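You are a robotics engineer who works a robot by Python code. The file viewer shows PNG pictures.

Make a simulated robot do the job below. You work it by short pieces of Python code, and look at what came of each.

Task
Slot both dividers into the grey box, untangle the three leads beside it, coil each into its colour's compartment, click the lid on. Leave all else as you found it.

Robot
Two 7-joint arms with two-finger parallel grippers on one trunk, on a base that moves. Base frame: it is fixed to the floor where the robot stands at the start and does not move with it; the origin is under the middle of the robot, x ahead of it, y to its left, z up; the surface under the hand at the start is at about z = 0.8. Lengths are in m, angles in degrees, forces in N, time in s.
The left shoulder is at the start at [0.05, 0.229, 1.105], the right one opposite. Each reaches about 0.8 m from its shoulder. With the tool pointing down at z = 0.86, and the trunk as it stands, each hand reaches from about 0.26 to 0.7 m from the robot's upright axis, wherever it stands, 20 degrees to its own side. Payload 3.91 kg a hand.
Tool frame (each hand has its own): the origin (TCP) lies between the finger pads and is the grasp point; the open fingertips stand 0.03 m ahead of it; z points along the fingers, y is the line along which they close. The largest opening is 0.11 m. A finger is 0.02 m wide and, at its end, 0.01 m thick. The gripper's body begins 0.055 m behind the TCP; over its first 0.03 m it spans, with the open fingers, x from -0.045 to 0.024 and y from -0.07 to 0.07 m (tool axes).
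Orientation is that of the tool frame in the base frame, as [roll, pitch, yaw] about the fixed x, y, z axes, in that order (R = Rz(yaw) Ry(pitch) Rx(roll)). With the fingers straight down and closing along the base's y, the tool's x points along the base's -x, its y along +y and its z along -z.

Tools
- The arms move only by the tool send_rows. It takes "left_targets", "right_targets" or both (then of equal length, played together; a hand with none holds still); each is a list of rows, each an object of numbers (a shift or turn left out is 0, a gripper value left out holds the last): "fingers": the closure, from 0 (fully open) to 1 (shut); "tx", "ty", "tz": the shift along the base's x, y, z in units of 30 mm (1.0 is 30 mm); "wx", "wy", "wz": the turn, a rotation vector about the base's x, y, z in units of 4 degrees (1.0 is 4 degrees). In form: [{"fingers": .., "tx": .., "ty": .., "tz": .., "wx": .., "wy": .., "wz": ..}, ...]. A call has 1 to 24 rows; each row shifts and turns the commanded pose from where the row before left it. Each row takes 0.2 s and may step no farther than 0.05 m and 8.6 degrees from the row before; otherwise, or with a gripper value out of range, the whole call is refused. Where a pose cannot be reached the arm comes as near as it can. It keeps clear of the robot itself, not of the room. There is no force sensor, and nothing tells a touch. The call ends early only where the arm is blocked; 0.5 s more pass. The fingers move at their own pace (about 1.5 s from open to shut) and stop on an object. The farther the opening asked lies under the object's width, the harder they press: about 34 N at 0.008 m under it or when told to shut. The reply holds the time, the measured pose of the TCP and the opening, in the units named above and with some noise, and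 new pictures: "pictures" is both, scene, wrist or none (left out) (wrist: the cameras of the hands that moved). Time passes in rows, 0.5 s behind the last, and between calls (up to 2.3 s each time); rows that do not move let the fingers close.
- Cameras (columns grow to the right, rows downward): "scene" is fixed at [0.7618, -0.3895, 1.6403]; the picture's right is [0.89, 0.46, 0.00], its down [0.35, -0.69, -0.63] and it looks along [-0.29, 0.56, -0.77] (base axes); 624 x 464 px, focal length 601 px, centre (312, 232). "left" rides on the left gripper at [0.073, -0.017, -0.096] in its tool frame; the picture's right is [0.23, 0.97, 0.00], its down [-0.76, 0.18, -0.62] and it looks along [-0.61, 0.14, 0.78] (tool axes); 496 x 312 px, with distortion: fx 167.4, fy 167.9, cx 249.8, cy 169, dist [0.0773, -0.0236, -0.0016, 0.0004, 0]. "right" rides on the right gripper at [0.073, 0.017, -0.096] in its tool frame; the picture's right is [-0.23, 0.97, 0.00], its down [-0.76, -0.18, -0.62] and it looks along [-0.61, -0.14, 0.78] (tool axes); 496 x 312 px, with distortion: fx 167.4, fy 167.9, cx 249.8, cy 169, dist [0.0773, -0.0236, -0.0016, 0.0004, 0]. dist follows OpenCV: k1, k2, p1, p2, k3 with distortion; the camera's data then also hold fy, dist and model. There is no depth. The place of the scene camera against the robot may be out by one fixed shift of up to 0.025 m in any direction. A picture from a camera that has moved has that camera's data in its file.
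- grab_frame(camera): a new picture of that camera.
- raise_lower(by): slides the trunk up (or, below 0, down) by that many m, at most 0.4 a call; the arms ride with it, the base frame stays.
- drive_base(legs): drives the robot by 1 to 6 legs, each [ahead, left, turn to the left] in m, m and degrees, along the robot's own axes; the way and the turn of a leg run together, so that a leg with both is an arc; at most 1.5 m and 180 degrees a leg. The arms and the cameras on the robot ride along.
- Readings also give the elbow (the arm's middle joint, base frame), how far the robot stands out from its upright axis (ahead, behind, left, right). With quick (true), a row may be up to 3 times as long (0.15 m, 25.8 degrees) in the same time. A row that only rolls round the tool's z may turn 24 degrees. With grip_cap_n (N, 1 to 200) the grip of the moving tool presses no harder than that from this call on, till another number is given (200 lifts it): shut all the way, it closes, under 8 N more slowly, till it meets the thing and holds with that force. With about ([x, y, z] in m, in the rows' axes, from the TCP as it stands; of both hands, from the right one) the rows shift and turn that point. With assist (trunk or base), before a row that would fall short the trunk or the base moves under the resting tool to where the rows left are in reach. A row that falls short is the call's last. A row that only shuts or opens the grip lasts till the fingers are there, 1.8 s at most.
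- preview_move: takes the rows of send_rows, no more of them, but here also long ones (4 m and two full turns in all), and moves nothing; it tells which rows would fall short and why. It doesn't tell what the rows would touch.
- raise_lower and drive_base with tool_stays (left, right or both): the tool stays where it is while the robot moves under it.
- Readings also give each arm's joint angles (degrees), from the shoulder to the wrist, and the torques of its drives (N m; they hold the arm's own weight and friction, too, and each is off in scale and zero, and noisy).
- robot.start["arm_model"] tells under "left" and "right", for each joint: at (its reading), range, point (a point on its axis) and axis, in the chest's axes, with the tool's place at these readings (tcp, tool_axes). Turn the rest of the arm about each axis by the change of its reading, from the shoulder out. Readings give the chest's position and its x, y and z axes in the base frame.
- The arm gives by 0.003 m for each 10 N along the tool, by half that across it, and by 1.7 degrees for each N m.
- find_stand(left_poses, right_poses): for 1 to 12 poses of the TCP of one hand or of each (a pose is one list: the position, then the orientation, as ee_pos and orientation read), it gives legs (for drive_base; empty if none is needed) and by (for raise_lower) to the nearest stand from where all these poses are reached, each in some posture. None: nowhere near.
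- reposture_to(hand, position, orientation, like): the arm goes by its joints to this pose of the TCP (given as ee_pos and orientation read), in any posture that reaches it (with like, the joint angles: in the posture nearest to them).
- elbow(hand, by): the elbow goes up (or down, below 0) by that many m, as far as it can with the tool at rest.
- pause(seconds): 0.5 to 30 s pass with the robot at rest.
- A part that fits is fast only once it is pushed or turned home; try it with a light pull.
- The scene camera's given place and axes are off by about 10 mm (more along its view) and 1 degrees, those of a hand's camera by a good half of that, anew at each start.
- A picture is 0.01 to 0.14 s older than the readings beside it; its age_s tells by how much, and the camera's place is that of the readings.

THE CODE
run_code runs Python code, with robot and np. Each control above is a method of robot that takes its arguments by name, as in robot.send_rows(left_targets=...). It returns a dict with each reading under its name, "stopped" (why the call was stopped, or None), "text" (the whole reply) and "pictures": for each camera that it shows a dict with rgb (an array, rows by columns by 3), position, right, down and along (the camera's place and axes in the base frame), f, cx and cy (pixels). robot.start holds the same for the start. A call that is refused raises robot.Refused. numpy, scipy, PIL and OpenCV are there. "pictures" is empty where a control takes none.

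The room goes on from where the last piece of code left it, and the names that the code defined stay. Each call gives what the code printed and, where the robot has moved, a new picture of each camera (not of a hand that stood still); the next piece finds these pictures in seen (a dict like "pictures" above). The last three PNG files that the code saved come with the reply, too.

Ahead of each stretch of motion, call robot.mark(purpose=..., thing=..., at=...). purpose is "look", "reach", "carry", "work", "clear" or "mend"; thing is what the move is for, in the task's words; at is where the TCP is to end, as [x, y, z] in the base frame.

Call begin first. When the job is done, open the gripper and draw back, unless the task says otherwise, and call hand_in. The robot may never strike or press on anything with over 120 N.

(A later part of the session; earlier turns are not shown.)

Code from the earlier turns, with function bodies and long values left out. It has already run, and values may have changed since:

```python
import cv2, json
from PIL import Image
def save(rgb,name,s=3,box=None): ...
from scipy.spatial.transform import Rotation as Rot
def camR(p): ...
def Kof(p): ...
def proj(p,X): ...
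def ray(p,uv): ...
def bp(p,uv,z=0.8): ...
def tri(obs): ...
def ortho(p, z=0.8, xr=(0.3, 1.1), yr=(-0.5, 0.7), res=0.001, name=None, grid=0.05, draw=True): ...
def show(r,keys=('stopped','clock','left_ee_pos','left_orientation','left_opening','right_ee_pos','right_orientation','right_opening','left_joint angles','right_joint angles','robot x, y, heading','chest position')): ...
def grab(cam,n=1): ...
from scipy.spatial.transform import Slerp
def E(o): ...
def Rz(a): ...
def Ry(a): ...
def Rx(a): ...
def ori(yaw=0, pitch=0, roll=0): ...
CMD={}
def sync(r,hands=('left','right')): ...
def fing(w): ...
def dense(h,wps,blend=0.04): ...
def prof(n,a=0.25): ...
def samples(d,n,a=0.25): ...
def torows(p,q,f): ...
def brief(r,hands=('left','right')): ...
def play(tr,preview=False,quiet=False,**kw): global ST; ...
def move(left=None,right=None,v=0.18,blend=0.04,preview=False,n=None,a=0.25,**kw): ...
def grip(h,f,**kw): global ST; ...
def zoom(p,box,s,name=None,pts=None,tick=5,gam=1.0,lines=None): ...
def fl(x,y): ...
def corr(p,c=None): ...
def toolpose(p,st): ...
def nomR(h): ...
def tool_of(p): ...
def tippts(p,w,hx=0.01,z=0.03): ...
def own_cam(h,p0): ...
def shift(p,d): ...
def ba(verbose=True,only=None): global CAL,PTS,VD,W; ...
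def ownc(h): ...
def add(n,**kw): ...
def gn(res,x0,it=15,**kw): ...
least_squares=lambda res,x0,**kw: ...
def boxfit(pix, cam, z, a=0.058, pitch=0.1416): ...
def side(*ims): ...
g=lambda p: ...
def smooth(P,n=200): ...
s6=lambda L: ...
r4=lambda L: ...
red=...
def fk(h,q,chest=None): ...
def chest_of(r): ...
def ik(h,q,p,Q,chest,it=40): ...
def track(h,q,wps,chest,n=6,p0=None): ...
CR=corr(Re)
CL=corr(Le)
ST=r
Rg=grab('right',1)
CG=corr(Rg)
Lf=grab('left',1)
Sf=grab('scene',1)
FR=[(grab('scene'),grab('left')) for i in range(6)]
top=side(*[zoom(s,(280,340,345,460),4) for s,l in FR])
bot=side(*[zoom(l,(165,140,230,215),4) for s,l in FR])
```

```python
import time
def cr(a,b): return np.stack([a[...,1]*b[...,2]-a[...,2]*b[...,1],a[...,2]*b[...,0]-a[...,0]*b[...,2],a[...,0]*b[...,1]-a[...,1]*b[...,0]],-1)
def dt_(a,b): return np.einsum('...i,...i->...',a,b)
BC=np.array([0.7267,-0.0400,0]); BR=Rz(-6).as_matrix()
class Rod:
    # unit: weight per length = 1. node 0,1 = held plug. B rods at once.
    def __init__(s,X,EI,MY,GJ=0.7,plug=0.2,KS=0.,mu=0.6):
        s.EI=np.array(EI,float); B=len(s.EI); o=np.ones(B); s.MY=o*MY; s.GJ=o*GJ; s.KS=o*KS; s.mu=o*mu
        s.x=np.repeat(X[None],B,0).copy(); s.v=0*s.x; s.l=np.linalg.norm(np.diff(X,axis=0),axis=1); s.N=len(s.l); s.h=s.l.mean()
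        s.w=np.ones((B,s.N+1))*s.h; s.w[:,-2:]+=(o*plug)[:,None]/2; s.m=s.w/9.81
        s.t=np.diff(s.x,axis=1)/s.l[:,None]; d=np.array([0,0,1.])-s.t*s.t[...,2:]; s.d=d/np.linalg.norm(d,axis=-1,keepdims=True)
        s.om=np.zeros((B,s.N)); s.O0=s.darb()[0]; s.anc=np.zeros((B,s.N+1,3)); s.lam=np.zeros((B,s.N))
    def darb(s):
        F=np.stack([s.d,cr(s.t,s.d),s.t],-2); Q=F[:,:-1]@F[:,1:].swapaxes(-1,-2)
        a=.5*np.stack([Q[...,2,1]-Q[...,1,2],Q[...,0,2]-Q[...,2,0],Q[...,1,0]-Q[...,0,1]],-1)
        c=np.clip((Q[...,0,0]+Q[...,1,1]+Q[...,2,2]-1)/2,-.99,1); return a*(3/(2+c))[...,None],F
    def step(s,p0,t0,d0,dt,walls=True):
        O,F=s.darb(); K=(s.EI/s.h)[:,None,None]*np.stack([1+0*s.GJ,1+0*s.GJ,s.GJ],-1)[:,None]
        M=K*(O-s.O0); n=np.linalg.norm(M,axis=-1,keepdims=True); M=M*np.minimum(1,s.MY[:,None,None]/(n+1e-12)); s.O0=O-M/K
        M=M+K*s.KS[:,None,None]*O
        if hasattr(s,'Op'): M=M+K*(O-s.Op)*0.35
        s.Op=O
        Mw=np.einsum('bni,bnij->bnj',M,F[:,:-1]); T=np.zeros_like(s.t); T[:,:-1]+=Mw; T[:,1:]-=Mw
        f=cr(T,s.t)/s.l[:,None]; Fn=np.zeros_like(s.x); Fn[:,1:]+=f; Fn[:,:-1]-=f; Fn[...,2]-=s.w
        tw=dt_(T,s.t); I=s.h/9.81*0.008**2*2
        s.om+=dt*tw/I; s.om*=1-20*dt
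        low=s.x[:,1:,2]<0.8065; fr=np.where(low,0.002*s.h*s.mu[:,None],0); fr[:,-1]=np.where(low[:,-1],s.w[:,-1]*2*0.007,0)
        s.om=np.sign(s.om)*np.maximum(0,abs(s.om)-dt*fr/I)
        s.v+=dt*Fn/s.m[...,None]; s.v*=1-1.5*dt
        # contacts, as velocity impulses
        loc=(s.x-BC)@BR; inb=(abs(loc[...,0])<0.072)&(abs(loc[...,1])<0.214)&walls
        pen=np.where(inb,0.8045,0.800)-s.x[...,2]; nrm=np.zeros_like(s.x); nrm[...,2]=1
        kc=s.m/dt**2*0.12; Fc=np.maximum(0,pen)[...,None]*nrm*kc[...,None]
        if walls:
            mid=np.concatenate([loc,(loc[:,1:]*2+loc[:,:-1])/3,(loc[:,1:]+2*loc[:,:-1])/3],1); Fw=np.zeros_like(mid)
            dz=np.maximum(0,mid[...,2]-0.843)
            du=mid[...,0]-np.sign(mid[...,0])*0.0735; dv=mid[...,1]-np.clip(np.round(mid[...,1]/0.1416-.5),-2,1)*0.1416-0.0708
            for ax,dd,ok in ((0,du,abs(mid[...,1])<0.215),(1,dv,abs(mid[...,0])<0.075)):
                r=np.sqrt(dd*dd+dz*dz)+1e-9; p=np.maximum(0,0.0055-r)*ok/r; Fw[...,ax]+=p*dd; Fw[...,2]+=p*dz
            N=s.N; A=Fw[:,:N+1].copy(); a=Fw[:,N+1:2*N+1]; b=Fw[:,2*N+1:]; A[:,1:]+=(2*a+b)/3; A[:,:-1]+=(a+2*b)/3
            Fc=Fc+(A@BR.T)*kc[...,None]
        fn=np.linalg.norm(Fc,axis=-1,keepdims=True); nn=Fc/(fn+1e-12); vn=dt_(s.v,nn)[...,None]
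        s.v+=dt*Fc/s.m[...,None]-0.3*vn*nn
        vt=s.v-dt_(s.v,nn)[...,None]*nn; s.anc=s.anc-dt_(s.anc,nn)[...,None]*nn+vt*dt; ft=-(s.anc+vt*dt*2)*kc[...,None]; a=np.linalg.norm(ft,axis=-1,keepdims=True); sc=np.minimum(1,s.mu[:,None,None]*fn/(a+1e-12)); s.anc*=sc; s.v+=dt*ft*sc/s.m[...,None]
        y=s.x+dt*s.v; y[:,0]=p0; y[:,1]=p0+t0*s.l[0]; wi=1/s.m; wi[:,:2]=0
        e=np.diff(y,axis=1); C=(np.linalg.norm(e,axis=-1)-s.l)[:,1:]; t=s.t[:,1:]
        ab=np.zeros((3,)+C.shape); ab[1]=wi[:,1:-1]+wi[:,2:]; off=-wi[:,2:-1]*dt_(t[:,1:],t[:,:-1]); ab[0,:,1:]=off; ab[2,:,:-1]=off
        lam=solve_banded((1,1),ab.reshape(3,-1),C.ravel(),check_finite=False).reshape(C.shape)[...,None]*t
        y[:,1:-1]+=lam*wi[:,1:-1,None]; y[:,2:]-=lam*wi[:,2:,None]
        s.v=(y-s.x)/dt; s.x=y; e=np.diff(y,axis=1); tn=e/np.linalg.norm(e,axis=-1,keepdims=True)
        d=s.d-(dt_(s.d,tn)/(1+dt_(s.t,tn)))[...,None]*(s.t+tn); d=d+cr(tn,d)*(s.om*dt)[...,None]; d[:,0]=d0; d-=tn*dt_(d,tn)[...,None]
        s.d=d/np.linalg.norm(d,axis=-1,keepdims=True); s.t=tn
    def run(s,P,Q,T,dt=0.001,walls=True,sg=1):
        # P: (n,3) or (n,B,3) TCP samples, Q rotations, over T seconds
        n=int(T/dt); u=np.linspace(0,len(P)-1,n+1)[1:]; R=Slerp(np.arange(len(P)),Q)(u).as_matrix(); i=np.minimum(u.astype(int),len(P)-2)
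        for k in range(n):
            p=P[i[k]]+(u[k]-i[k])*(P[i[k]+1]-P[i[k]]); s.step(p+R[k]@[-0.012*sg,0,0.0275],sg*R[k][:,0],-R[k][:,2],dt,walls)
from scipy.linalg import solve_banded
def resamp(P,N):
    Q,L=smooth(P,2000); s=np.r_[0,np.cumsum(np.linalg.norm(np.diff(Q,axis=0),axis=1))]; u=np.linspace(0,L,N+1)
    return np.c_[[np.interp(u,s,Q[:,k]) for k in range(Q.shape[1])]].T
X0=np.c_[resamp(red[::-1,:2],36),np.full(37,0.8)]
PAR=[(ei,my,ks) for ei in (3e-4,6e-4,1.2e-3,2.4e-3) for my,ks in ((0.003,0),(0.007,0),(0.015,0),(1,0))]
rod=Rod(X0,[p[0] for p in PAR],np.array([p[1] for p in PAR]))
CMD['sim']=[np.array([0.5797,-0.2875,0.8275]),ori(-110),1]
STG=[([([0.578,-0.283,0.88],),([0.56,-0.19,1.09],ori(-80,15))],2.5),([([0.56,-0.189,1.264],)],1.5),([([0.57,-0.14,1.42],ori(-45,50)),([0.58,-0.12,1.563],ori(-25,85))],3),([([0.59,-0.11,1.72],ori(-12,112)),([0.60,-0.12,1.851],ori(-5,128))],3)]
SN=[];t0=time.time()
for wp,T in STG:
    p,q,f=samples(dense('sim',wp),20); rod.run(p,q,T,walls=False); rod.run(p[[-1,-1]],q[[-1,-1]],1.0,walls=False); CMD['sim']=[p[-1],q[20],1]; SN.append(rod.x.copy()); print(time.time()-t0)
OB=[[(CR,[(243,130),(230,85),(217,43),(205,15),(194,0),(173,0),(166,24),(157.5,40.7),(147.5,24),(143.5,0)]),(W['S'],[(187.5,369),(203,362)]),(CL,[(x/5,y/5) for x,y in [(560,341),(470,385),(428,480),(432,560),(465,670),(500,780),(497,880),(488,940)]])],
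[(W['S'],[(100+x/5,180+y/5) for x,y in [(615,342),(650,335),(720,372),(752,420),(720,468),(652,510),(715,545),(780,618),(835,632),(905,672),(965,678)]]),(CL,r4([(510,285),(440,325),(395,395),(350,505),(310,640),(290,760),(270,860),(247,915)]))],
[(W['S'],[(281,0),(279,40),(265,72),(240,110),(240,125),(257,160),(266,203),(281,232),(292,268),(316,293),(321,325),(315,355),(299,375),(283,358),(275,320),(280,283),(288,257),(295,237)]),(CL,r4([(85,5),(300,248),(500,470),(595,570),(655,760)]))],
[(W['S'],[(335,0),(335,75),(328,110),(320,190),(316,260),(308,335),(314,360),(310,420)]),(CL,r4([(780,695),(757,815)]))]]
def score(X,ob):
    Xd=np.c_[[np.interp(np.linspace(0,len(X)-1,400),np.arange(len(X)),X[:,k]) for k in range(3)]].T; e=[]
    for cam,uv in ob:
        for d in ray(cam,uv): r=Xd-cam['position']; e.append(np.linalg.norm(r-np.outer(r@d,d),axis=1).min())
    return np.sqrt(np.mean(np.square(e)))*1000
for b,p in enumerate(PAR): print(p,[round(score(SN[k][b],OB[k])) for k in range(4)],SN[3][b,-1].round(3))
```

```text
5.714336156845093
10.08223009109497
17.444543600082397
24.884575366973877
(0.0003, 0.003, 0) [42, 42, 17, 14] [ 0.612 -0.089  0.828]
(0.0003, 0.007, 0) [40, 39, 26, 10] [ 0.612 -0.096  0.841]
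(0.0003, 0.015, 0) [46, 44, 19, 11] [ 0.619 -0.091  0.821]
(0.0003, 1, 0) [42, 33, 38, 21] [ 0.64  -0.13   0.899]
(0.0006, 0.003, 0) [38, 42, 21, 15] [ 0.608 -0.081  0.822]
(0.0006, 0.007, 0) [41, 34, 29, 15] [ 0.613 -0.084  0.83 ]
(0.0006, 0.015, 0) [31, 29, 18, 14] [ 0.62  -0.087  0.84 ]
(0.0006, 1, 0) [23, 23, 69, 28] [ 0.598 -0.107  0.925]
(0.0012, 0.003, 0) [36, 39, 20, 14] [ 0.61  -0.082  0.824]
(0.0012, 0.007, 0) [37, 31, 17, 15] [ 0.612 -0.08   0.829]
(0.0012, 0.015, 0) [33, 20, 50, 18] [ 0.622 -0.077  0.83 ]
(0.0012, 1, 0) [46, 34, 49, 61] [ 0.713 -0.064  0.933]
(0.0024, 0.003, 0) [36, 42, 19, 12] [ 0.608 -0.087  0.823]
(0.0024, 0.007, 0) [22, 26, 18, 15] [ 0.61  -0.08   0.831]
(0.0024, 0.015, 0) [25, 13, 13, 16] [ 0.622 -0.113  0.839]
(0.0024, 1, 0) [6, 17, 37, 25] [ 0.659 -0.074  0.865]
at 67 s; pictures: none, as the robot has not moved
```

```python
def calib(PAR,dt=0.0007):
    a=np.array(PAR); rod=Rod(X0,a[:,0],a[:,1],plug=a[:,2],GJ=a[:,3])
    CMD['sim']=[np.array([0.5797,-0.2875,0.8275]),ori(-110),1]; SN=[]
    for wp,T in STG:
        p,q,f=samples(dense('sim',wp),20); rod.run(p,q,T,dt,walls=False); rod.run(p[[-1,-1]],q[[-1,-1]],1.3,dt,walls=False); CMD['sim']=[p[-1],q[20],1]; SN.append(rod.x.copy())
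    for b,p in enumerate(PAR): print(p,[round(score(SN[k][b],OB[k])) for k in range(4)],SN[3][b,-1].round(3))
    return rod,SN
PAR=[(ei,my,pl,gj) for ei in (1.6e-3,2.6e-3,4.5e-3) for my in (0.018,0.03,0.05) for pl,gj in ((0.2,0.7),(0.5,0.7),(0.3,0.25))]
t0=time.time(); rod,SN=calib(PAR); print(time.time()-t0)
```

```text
(0.0016, 0.018, 0.2, 0.7) [33, 20, 47, 12] [ 0.636 -0.104  0.83 ]
(0.0016, 0.018, 0.5, 0.7) [35, 21, 31, 10] [ 0.624 -0.097  0.832]
(0.0016, 0.018, 0.3, 0.25) [32, 21, 41, 9] [ 0.629 -0.103  0.832]
(0.0016, 0.03, 0.2, 0.7) [30, 23, 30, 11] [ 0.652 -0.123  0.842]
(0.0016, 0.03, 0.5, 0.7) [28, 19, 14, 17] [ 0.632 -0.109  0.838]
(0.0016, 0.03, 0.3, 0.25) [29, 30, 42, 14] [ 0.635 -0.122  0.876]
(0.0016, 0.05, 0.2, 0.7) [33, 13, 33, 13] [ 0.644 -0.119  0.85 ]
(0.0016, 0.05, 0.5, 0.7) [23, 12, 20, 12] [ 0.64  -0.113  0.843]
(0.0016, 0.05, 0.3, 0.25) [30, 21, 50, 291] [ 0.668 -0.128  1.551]
(0.0026, 0.018, 0.2, 0.7) [22, 13, 30, 12] [ 0.631 -0.114  0.832]
(0.0026, 0.018, 0.5, 0.7) [27, 13, 26, 10] [ 0.625 -0.095  0.828]
(0.0026, 0.018, 0.3, 0.25) [20, 14, 32, 10] [ 0.632 -0.104  0.834]
(0.0026, 0.03, 0.2, 0.7) [26, 12, 53, 15] [ 0.655 -0.115  0.845]
(0.0026, 0.03, 0.5, 0.7) [27, 12, 51, 16] [ 0.637 -0.105  0.836]
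(0.0026, 0.03, 0.3, 0.25) [19, 10, 17, 14] [ 0.633 -0.104  0.832]
(0.0026, 0.05, 0.2, 0.7) [25, 12, 23, 33] [ 0.66  -0.163  0.859]
(0.0026, 0.05, 0.5, 0.7) [22, 11, 20, 23] [ 0.648 -0.125  0.845]
(0.0026, 0.05, 0.3, 0.25) [19, 18, 56, 16] [ 0.65  -0.114  0.844]
(0.0045, 0.018, 0.2, 0.7) [24, 9, 18, 19] [ 0.625 -0.117  0.846]
(0.0045, 0.018, 0.5, 0.7) [24, 10, 16, 12] [ 0.623 -0.101  0.828]
(0.0045, 0.018, 0.3, 0.25) [17, 13, 15, 15] [ 0.625 -0.117  0.836]
(0.0045, 0.03, 0.2, 0.7) [23, 11, 22, 39] [ 0.666 -0.152  0.889]
(0.0045, 0.03, 0.5, 0.7) [23, 10, 29, 25] [ 0.653 -0.136  0.858]
(0.0045, 0.03, 0.3, 0.25) [12, 18, 16, 21] [ 0.645 -0.133  0.848]
(0.0045, 0.05, 0.2, 0.7) [23, 11, 27, 55] [ 0.712 -0.13   0.921]
(0.0045, 0.05, 0.5, 0.7) [25, 11, 29, 26] [ 0.678 -0.114  0.858]
(0.0045, 0.05, 0.3, 0.25) [12, 18, 20, 25] [ 0.647 -0.139  0.851]
47.05571389198303
at 67 s; pictures: none, as the robot has not moved
```

```python
import copy
def pick(r,idx):
    n=copy.copy(r)
    for k in ('EI','MY','GJ','KS','mu','x','v','w','m','t','d','om','O0','anc','lam','Op'): setattr(n,k,getattr(r,k)[idx].copy())
    return n
MOD=[PAR.index(p) for p in [(0.0026,0.03,0.3,0.25),(0.0045,0.018,0.3,0.25),(0.0026,0.018,0.5,0.7),(0.0045,0.018,0.5,0.7),(0.0016,0.05,0.5,0.7)]]
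base=pick(rod,MOD)
CC={k:BC+BR@[0,s*0.1416,0] for k,s in (('red',-1),('gold',0),('blue',1))}
def draw(r,c,cols,name,s=1100):
    T=[]
    for X in r.x:
        L=(X-c)@BR; im=np.full((330,270,3),255,np.uint8); f=lambda u,v:(int(135-v*s*.8),int(110-u*s*.8))
        cv2.rectangle(im,f(.07,.069),f(-.07,-.069),(0,0,0),1)
        for a,b in zip(L[:-1],L[1:]):
            col=(0,0,255) if a[2]<0.845 else (255,0,0) if a[2]<0.9 else (255,190,190)
            cv2.line(im,f(*a[:2]),f(*b[:2]),col,2)
            cv2.line(im,(int(135-a[1]*500),int(325-(a[2]-.8)*500)),(int(135-b[1]*500),int(325-(b[2]-.8)*500)),(0,150,0),1)
        cv2.line(im,(100,302),(170,302),(0,0,0),1); T.append(im)
    Image.fromarray(np.vstack([np.hstack(T[i:i+cols]) for i in range(0,len(T),cols)])).save(name)
def pitch_of(z): return np.interp(z,[1.15,1.3,1.5,1.7,1.85,1.9],[0,25,65,105,128,135])
def spiral(c,r,sg,th0,feed,z0,z1,ztouch=1.825,n=60,yawf=None):
    z=np.linspace(z0,z1,n); s=np.maximum(0,ztouch-z); th=np.radians(th0)+sg*2*np.pi*s/feed
    Q=Rot.concatenate([ori(-5 if yawf is None else yawf(zz),pitch_of(zz)) for zz in z])
    off=np.interp(pitch_of(z),[0,25,65,105,128],[-0.075,-0.045,0.0,0.03,0.035]); yw=np.radians([-5 if yawf is None else yawf(zz) for zz in z])
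    P=c+np.c_[r*np.cos(th)-off*np.cos(yw),r*np.sin(th)-off*np.sin(yw),z]
    return P,Q
TR=[(r,sg) for sg in (-1,1) for r in (0.02,0.045,0.07)]
R_=pick(base,np.repeat(np.arange(5),len(TR))); t0=time.time()
Ps=np.stack([spiral(CC['red'],r,sg,90,0.38,1.885,1.25)[0] for m in range(5) for r,sg in TR],1); Q=spiral(CC['red'],0,1,90,0.38,1.885,1.25)[1]
st=np.array([0.6,-0.12,1.851]); P1=np.stack([np.tile(st,(len(Ps[0]),1)),np.tile(st+[0,0,0.04],(len(Ps[0]),1)),(Ps[0]+st+[0,0,.04])/2,Ps[0],Ps[0]])
R_.run(P1,Rot.concatenate([ori(-5,128),Q[0],Q[0],Q[0],Q[0]]),3,0.0007,walls=False)
R_.run(Ps[:30],Q[:30],4,0.0007); draw(R_,CC['red'],6,'a.png')
R_.run(Ps[29:],Q[29:],4,0.0007); draw(R_,CC['red'],6,'b.png'); print(time.time()-t0)
```

```text
38.80713963508606
at 67 s; pictures: a.png, b.png
```

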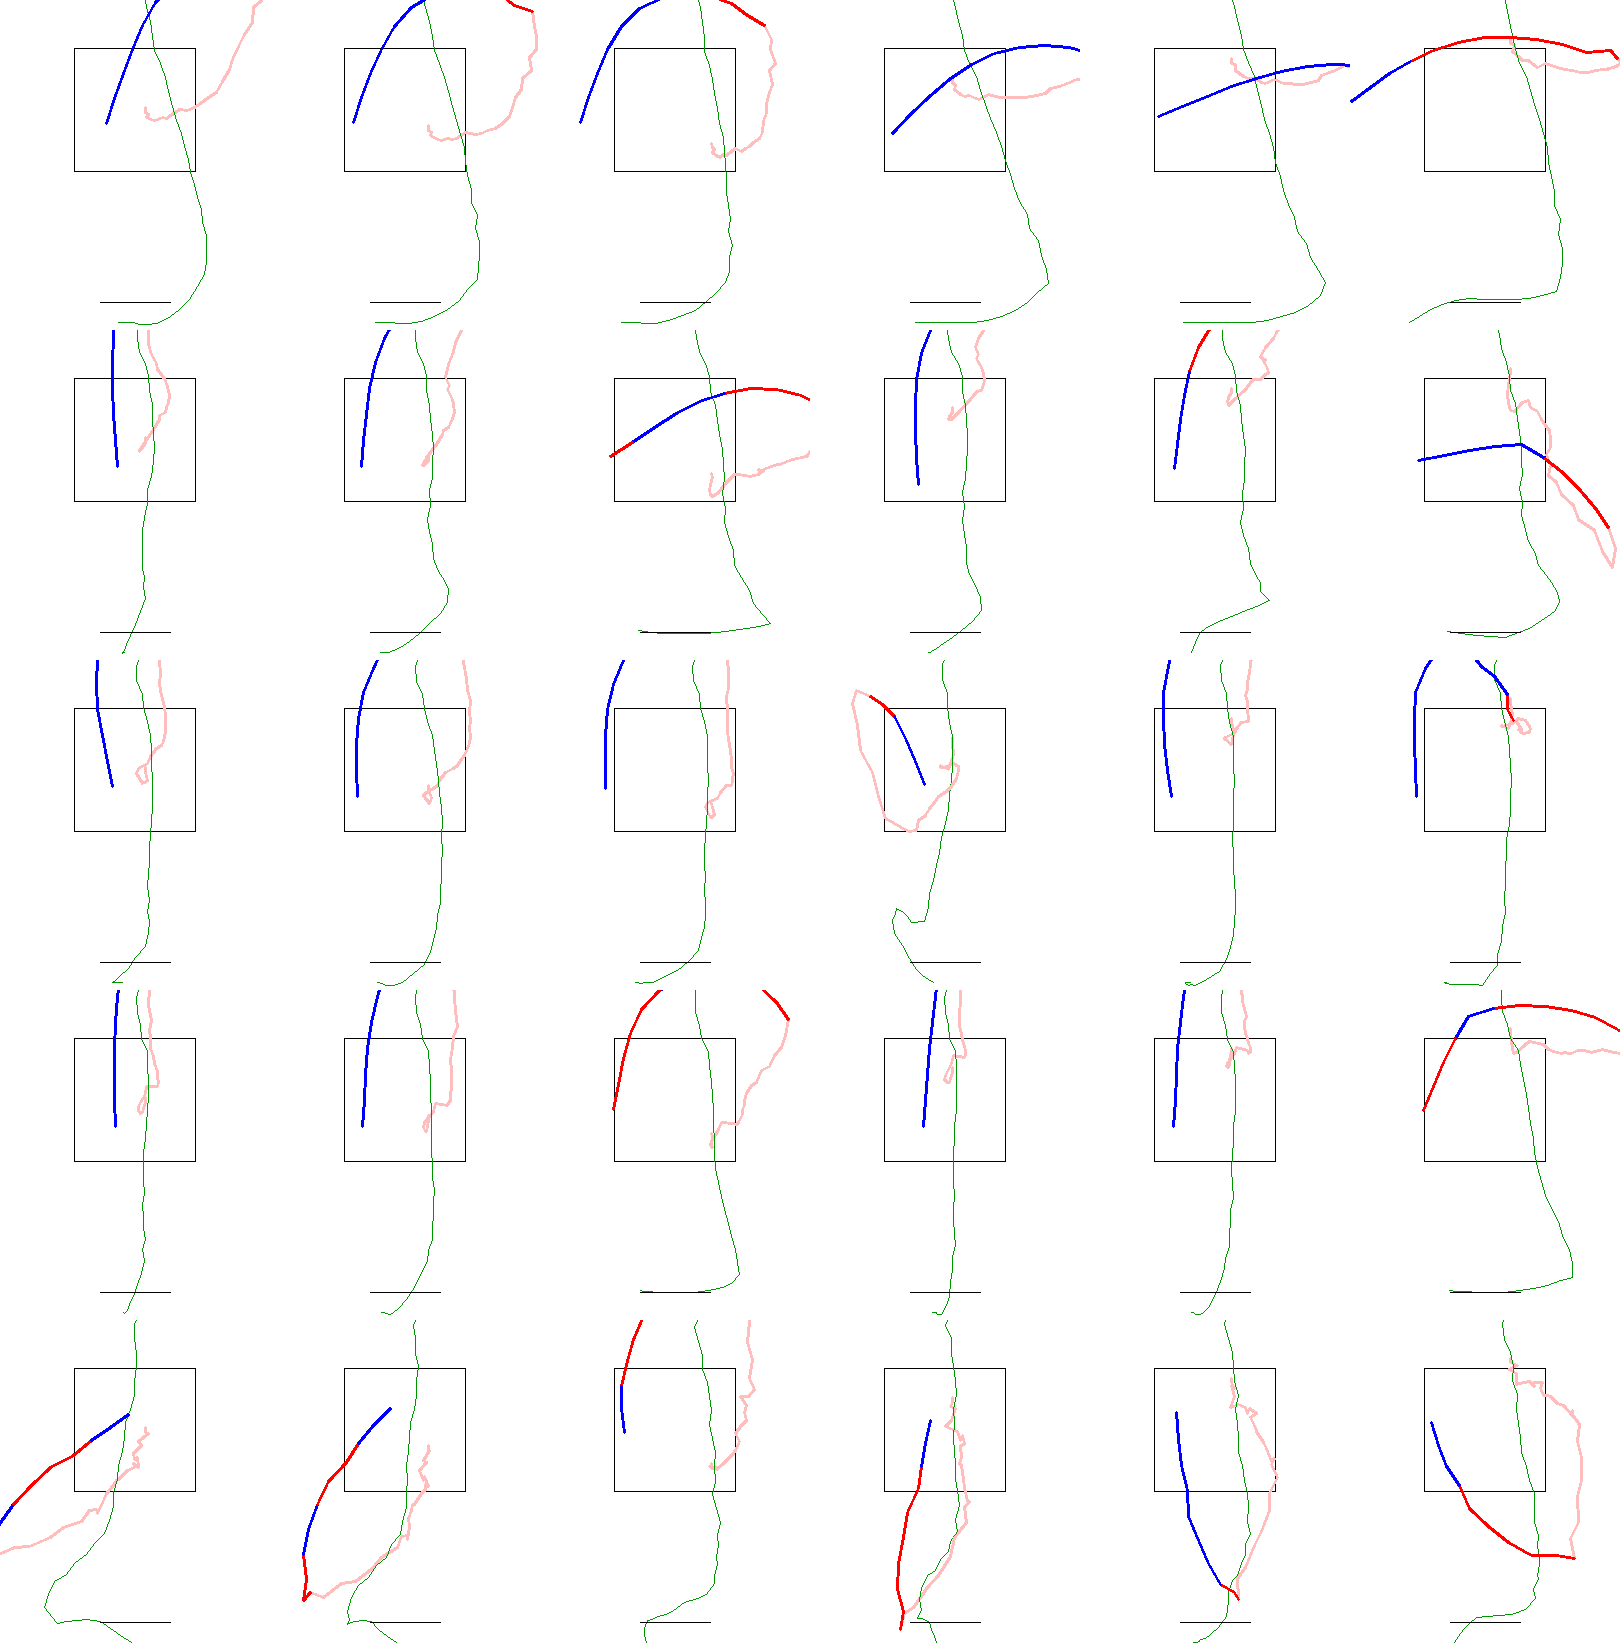

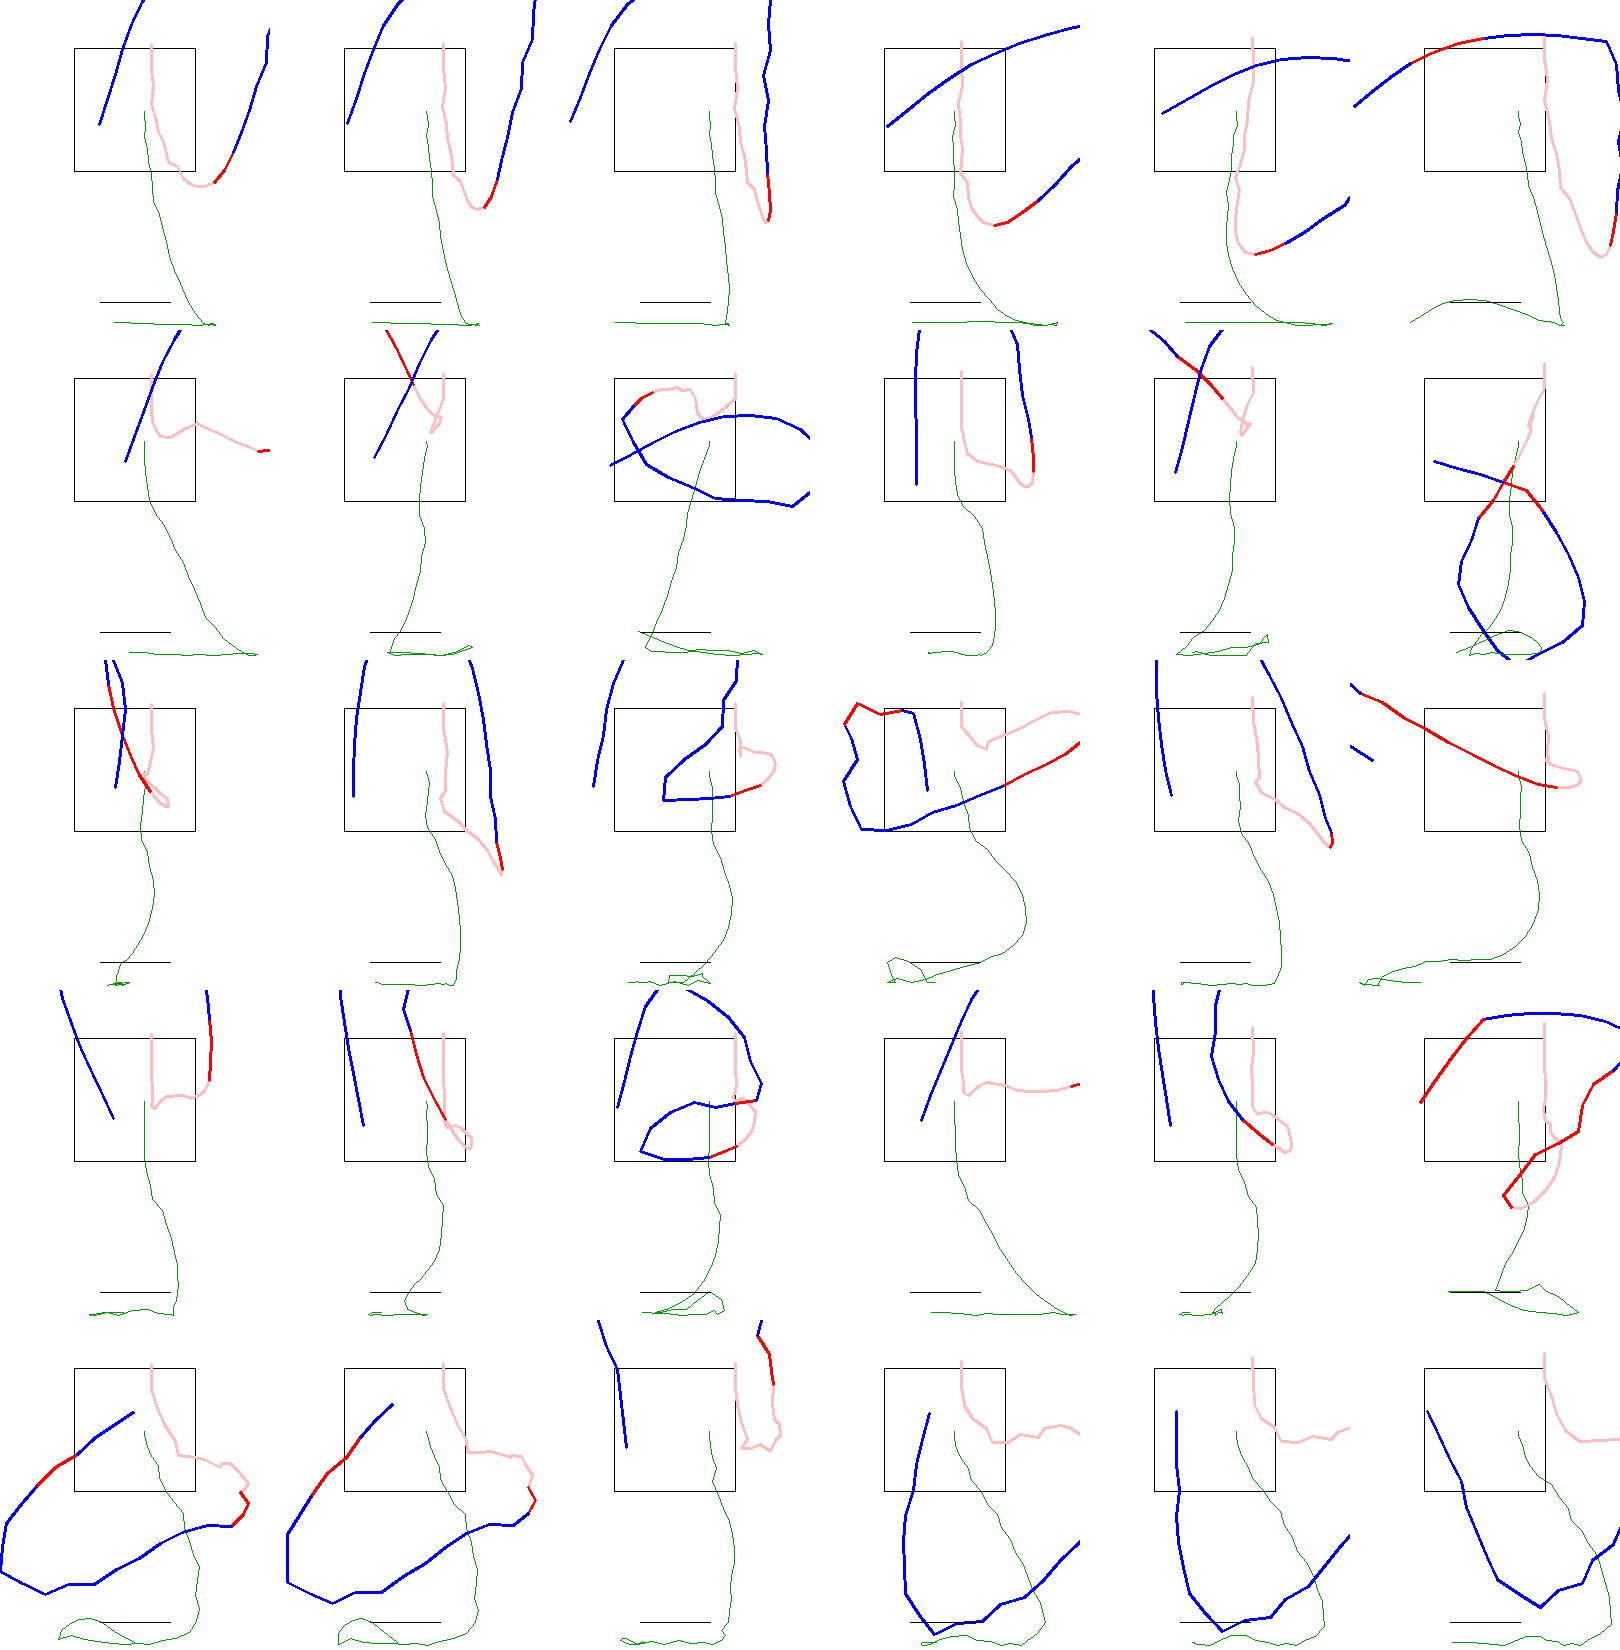

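```python
CH=chest_of(ST)
def oriT(head,pitch,roll=0): return ori(head-180,-pitch)*Rz(roll)   # camera on top, fingers toward 'head'
print(oriT(-50,70).as_matrix().round(2))
for wp in ([([0.66,0.02,0.99],ori(-160,-15)),([0.62,-0.04,0.98],oriT(-55,60))],[([0.66,0.02,0.99],ori(-10,0)),([0.64,0.0,0.99],ori(70,-20)),([0.62,-0.04,0.98],oriT(-55,60))]):
    track('left',ST['left_joint angles'],wp+[([0.71,-0.18,0.98],oriT(-55,70)),([0.71,-0.18,0.88],oriT(-55,70))],CH)
    move(left=wp+[([0.71,-0.18,0.98],oriT(-55,70)),([0.71,-0.18,0.88],oriT(-55,70))],preview=True)
```

```text
[[ 0.22 -0.77  0.6 ]
 [-0.26 -0.64 -0.72]
 [ 0.94 -0.   -0.34]]
[0.66 0.02 0.99] [ 77.  25. -94. 100.  62. -87. -76.] elb [0.56 0.3  1.21] err 0.0
[ 0.62 -0.04  0.98] [  70.   40. -109.  117.   -6.  -34.  -98.] elb [0.51 0.37 1.19] err 0.0002
[ 0.71 -0.18  0.98] [ 63.  15. -98.  83. -13. -24. -93.] elb [0.54 0.24 1.14] err 0.0
[ 0.71 -0.18  0.88] [ 44.   8. -84.  64. -38. -11. -90.] elb [0.48 0.21 1.06] err 0.0001
44 rows: every row is in reach
[0.66 0.02 0.99] [ 67.  25. -77.  92.  69. -94.  60.] elb [0.54 0.3  1.17] err 0.0
[0.64 0.   0.99] [ 54.  28. -62.  95.  74. -87. 134.] elb [0.51 0.32 1.12] err 0.0001
[ 0.62 -0.04  0.98] [  7.  20. -34. 117.  30. -51. 171.] elb [0.32 0.3  0.99] err 0.0001
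[ 0.71 -0.18  0.98] [ 24.  -1. -40.  83.  29. -33. 165.] elb [0.4  0.18 1.  ] err 0.0
[ 0.71 -0.18  0.88] [ 27.   1. -50.  64.  44. -13. 156.] elb [0.41 0.19 1.01] err 0.0001
61 rows: every row is in reach
at 67 s; pictures: scene
```

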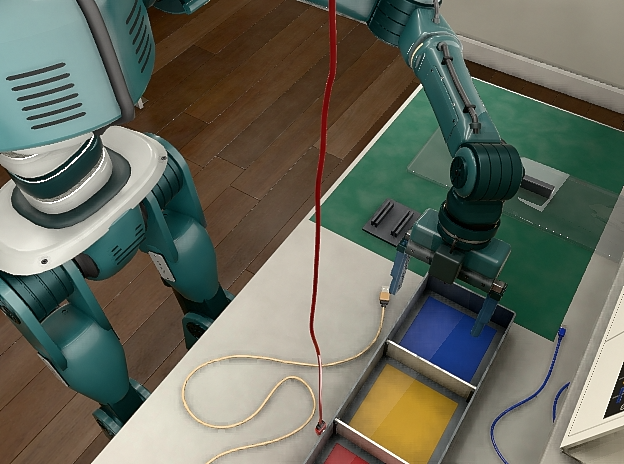

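```python
robot.mark(purpose='carry',thing='red lead',at=[0.645,-0.145,1.826])
move(right=[([0.60,-0.12,1.892],ori(-5,132)),([0.645,-0.142,1.888],ori(-5,132))],left=[([0.66,0.03,0.995],ori(-160,-15)),([0.62,-0.03,0.99],oriT(-55,58))],v=0.22,blend=0.02)
```

```text
t 73.9 stopped None
left [0.6196, -0.0305, 0.9903] [-179.7, -58.0, -55.5] open 0.1072 err mm [-0.4 -0.5  0.3] deg [ 0.1 -0.1 -0.2]
   J [71.2, 42.5, -108.0, 119.6, 1.8, -34.3, -105.0] T [10.48, 0.75, 6.05, 2.24, -0.55, 0.27, -0.01] elb [0.5129, 0.3835, 1.1937]
right [0.6437, -0.1414, 1.8907] [0.2, 48.0, -4.6] open 0.0083 err mm [-1.3  0.6  2.7] deg [ 0.1 -0.   0.3]
   J [151.5, 8.9, -92.1, 47.5, -150.1, 41.0, -110.0] T [8.43, 0.76, 2.52, -5.68, -0.93, -0.1, 0.12] elb [0.3607, -0.2889, 1.5514]
at 74 s; pictures: scene, right, left
```

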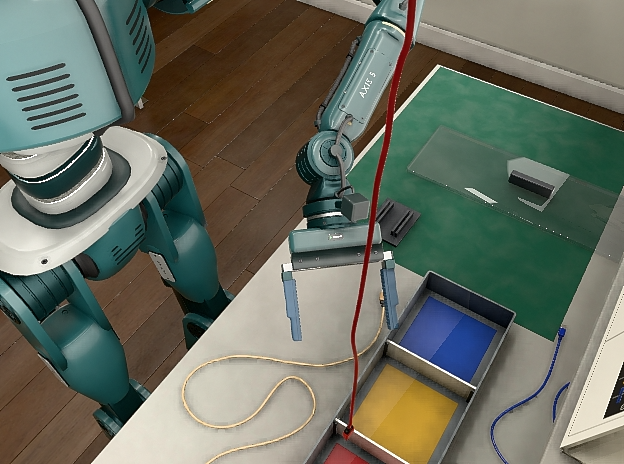

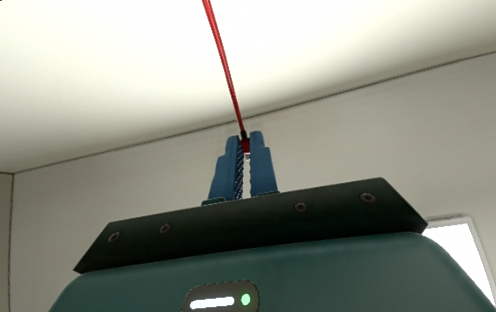

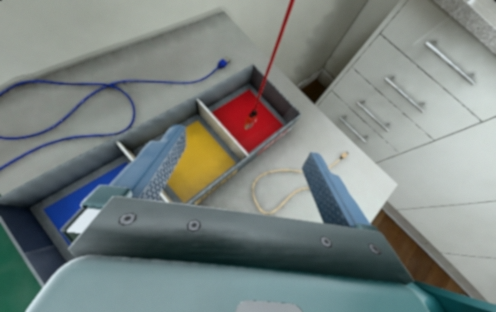

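```python
def look(name='a.png',lbox=(160,0,360,200),sbox=(270,200,470,464),hand='left',n=2):
    global SS,HH,HC
    SS=grab('scene',n);HH=grab(hand,n+1);HC=corr(HH)
    Image.fromarray(side(zoom(HH,lbox,5,gam=.75),zoom(SS,sbox,4,gam=.85))).save(name)
look()
```

```text
at 76 s; pictures: a.png
```

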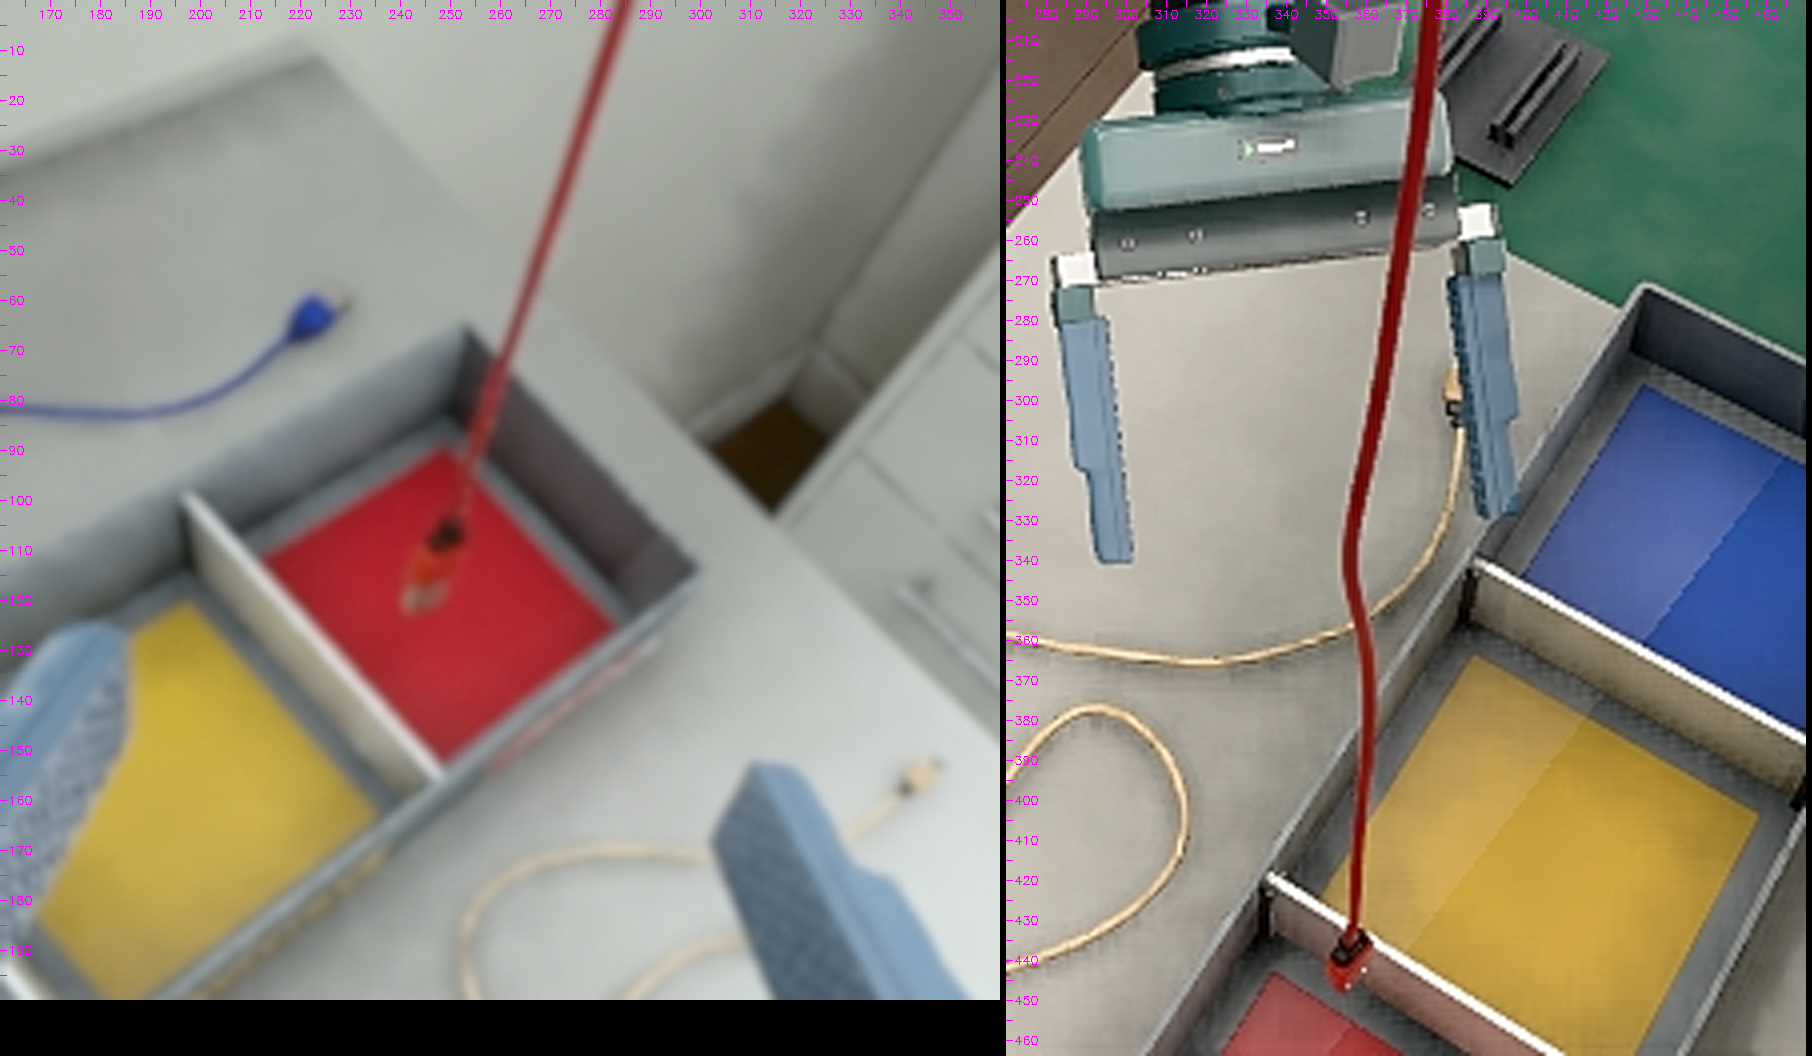

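```python
def loc(X,c='red'): return ((np.atleast_2d(X)-CC[c])@BR).round(3)
X,e=tri([(HC,(245,121)),(W['S'],(355,446))]); print(X,e,loc(X))
X,e=tri([(HC,(250,104)),(W['S'],(356.5,434))]); print(X,e,loc(X))
robot.mark(purpose='work',thing='red lead: coil',at=[0.70,-0.155,1.77])
move(right=[([0.645,-0.142,1.825],ori(-5,126)),([0.70,-0.155,1.77],ori(-5,118))],v=0.06,blend=0.015)
look()
```

```text
[ 0.69074227 -0.13314563  0.87024054] [0.0001, 0.0001] [[-0.026  0.045  0.87 ]]
[ 0.6904996  -0.13358962  0.91112982] [0.0001, 0.0001] [[-0.026  0.045  0.911]]
t 79.7 stopped None
right [0.6987, -0.1534, 1.7718] [0.1, 61.9, -4.7] open 0.0083 err mm [-1.3  1.6  1.8] deg [ 0.  -0.1  0.2]
   J [145.6, 19.4, -94.3, 70.4, -146.8, 52.8, -106.0] T [8.76, 0.47, 4.65, -6.64, -1.35, -0.1, 0.15] elb [0.3752, -0.3451, 1.5266]
at 81 s; pictures: scene, right, a.png
```

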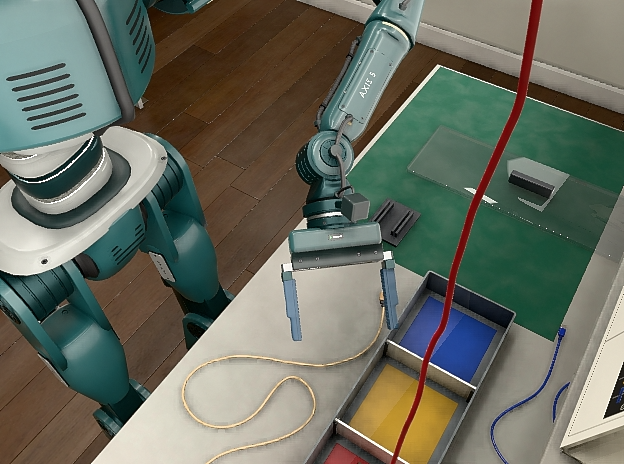

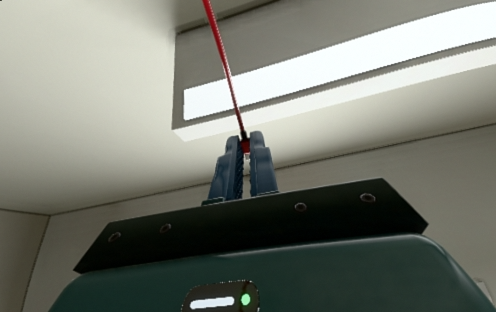

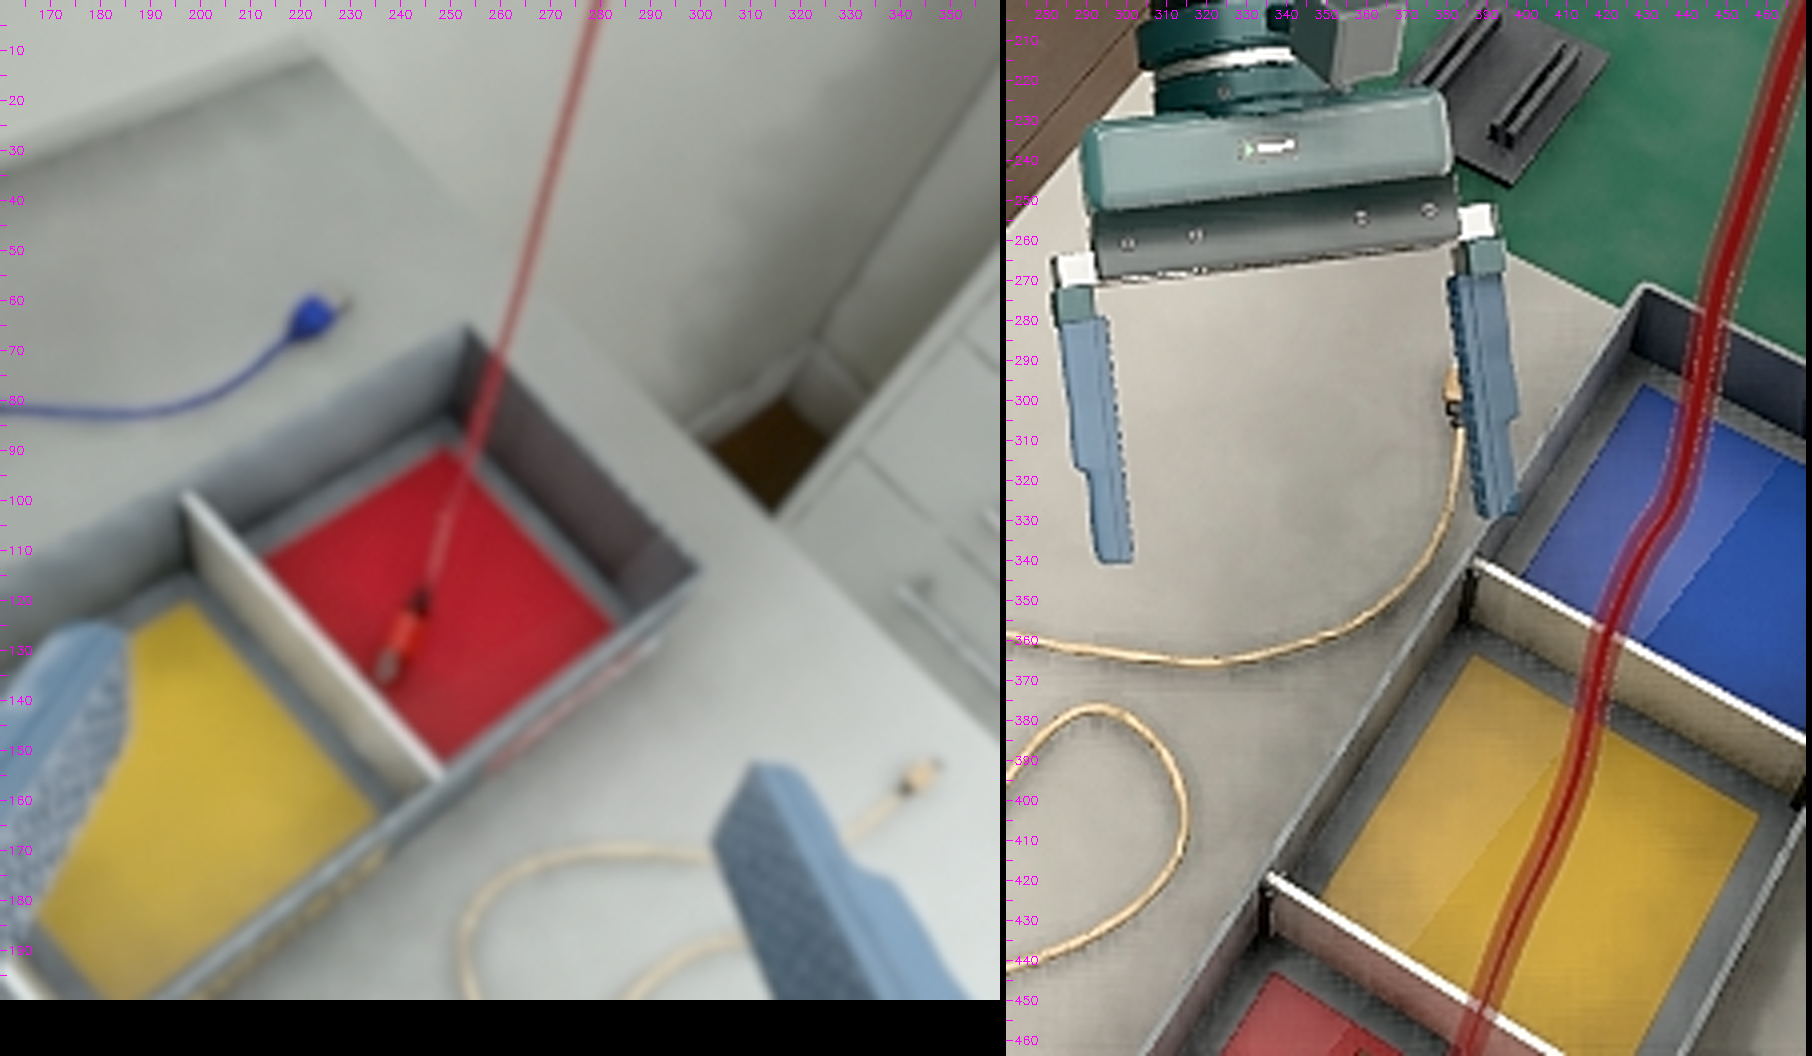

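```python
look(lbox=(180,0,340,170),sbox=(330,100,560,464))
def redmask(rgb):
    a=rgb.astype(float); return (a[...,0]-1.7*a[...,1]>0)&(a[...,0]>50)&(a[...,1]<70)&(a[...,0]-1.7*a[...,2]>0)
m=redmask(SS['rgb']); cs=[(np.mean(np.where(m[v,372:])[0])+372.5,v+.5,m[v,372:].sum()) for v in range(0,464,20) if m[v,372:].any()]
print(np.round(cs,1).tolist())
```

```text
[[537.5, 0.5, 11.0], [534.0, 20.5, 10.0], [531.0, 40.5, 10.0], [527.5, 60.5, 9.0], [522.5, 80.5, 11.0], [520.0, 100.5, 10.0], [499.0, 120.5, 10.0], [503.5, 140.5, 9.0], [494.5, 160.5, 9.0], [486.0, 180.5, 8.0], [476.5, 200.5, 9.0], [469.5, 220.5, 7.0], [463.5, 240.5, 7.0], [457.5, 260.5, 7.0], [452.0, 280.5, 6.0], [449.0, 300.5, 8.0], [444.5, 320.5, 5.0], [434.0, 340.5, 6.0], [426.0, 360.5, 6.0], [422.0, 380.5, 6.0], [417.5, 400.5, 5.0], [409.5, 420.5, 5.0], [401.0, 440.5, 6.0], [393.5, 460.5, 5.0]]
at 81 s; pictures: a.png
```

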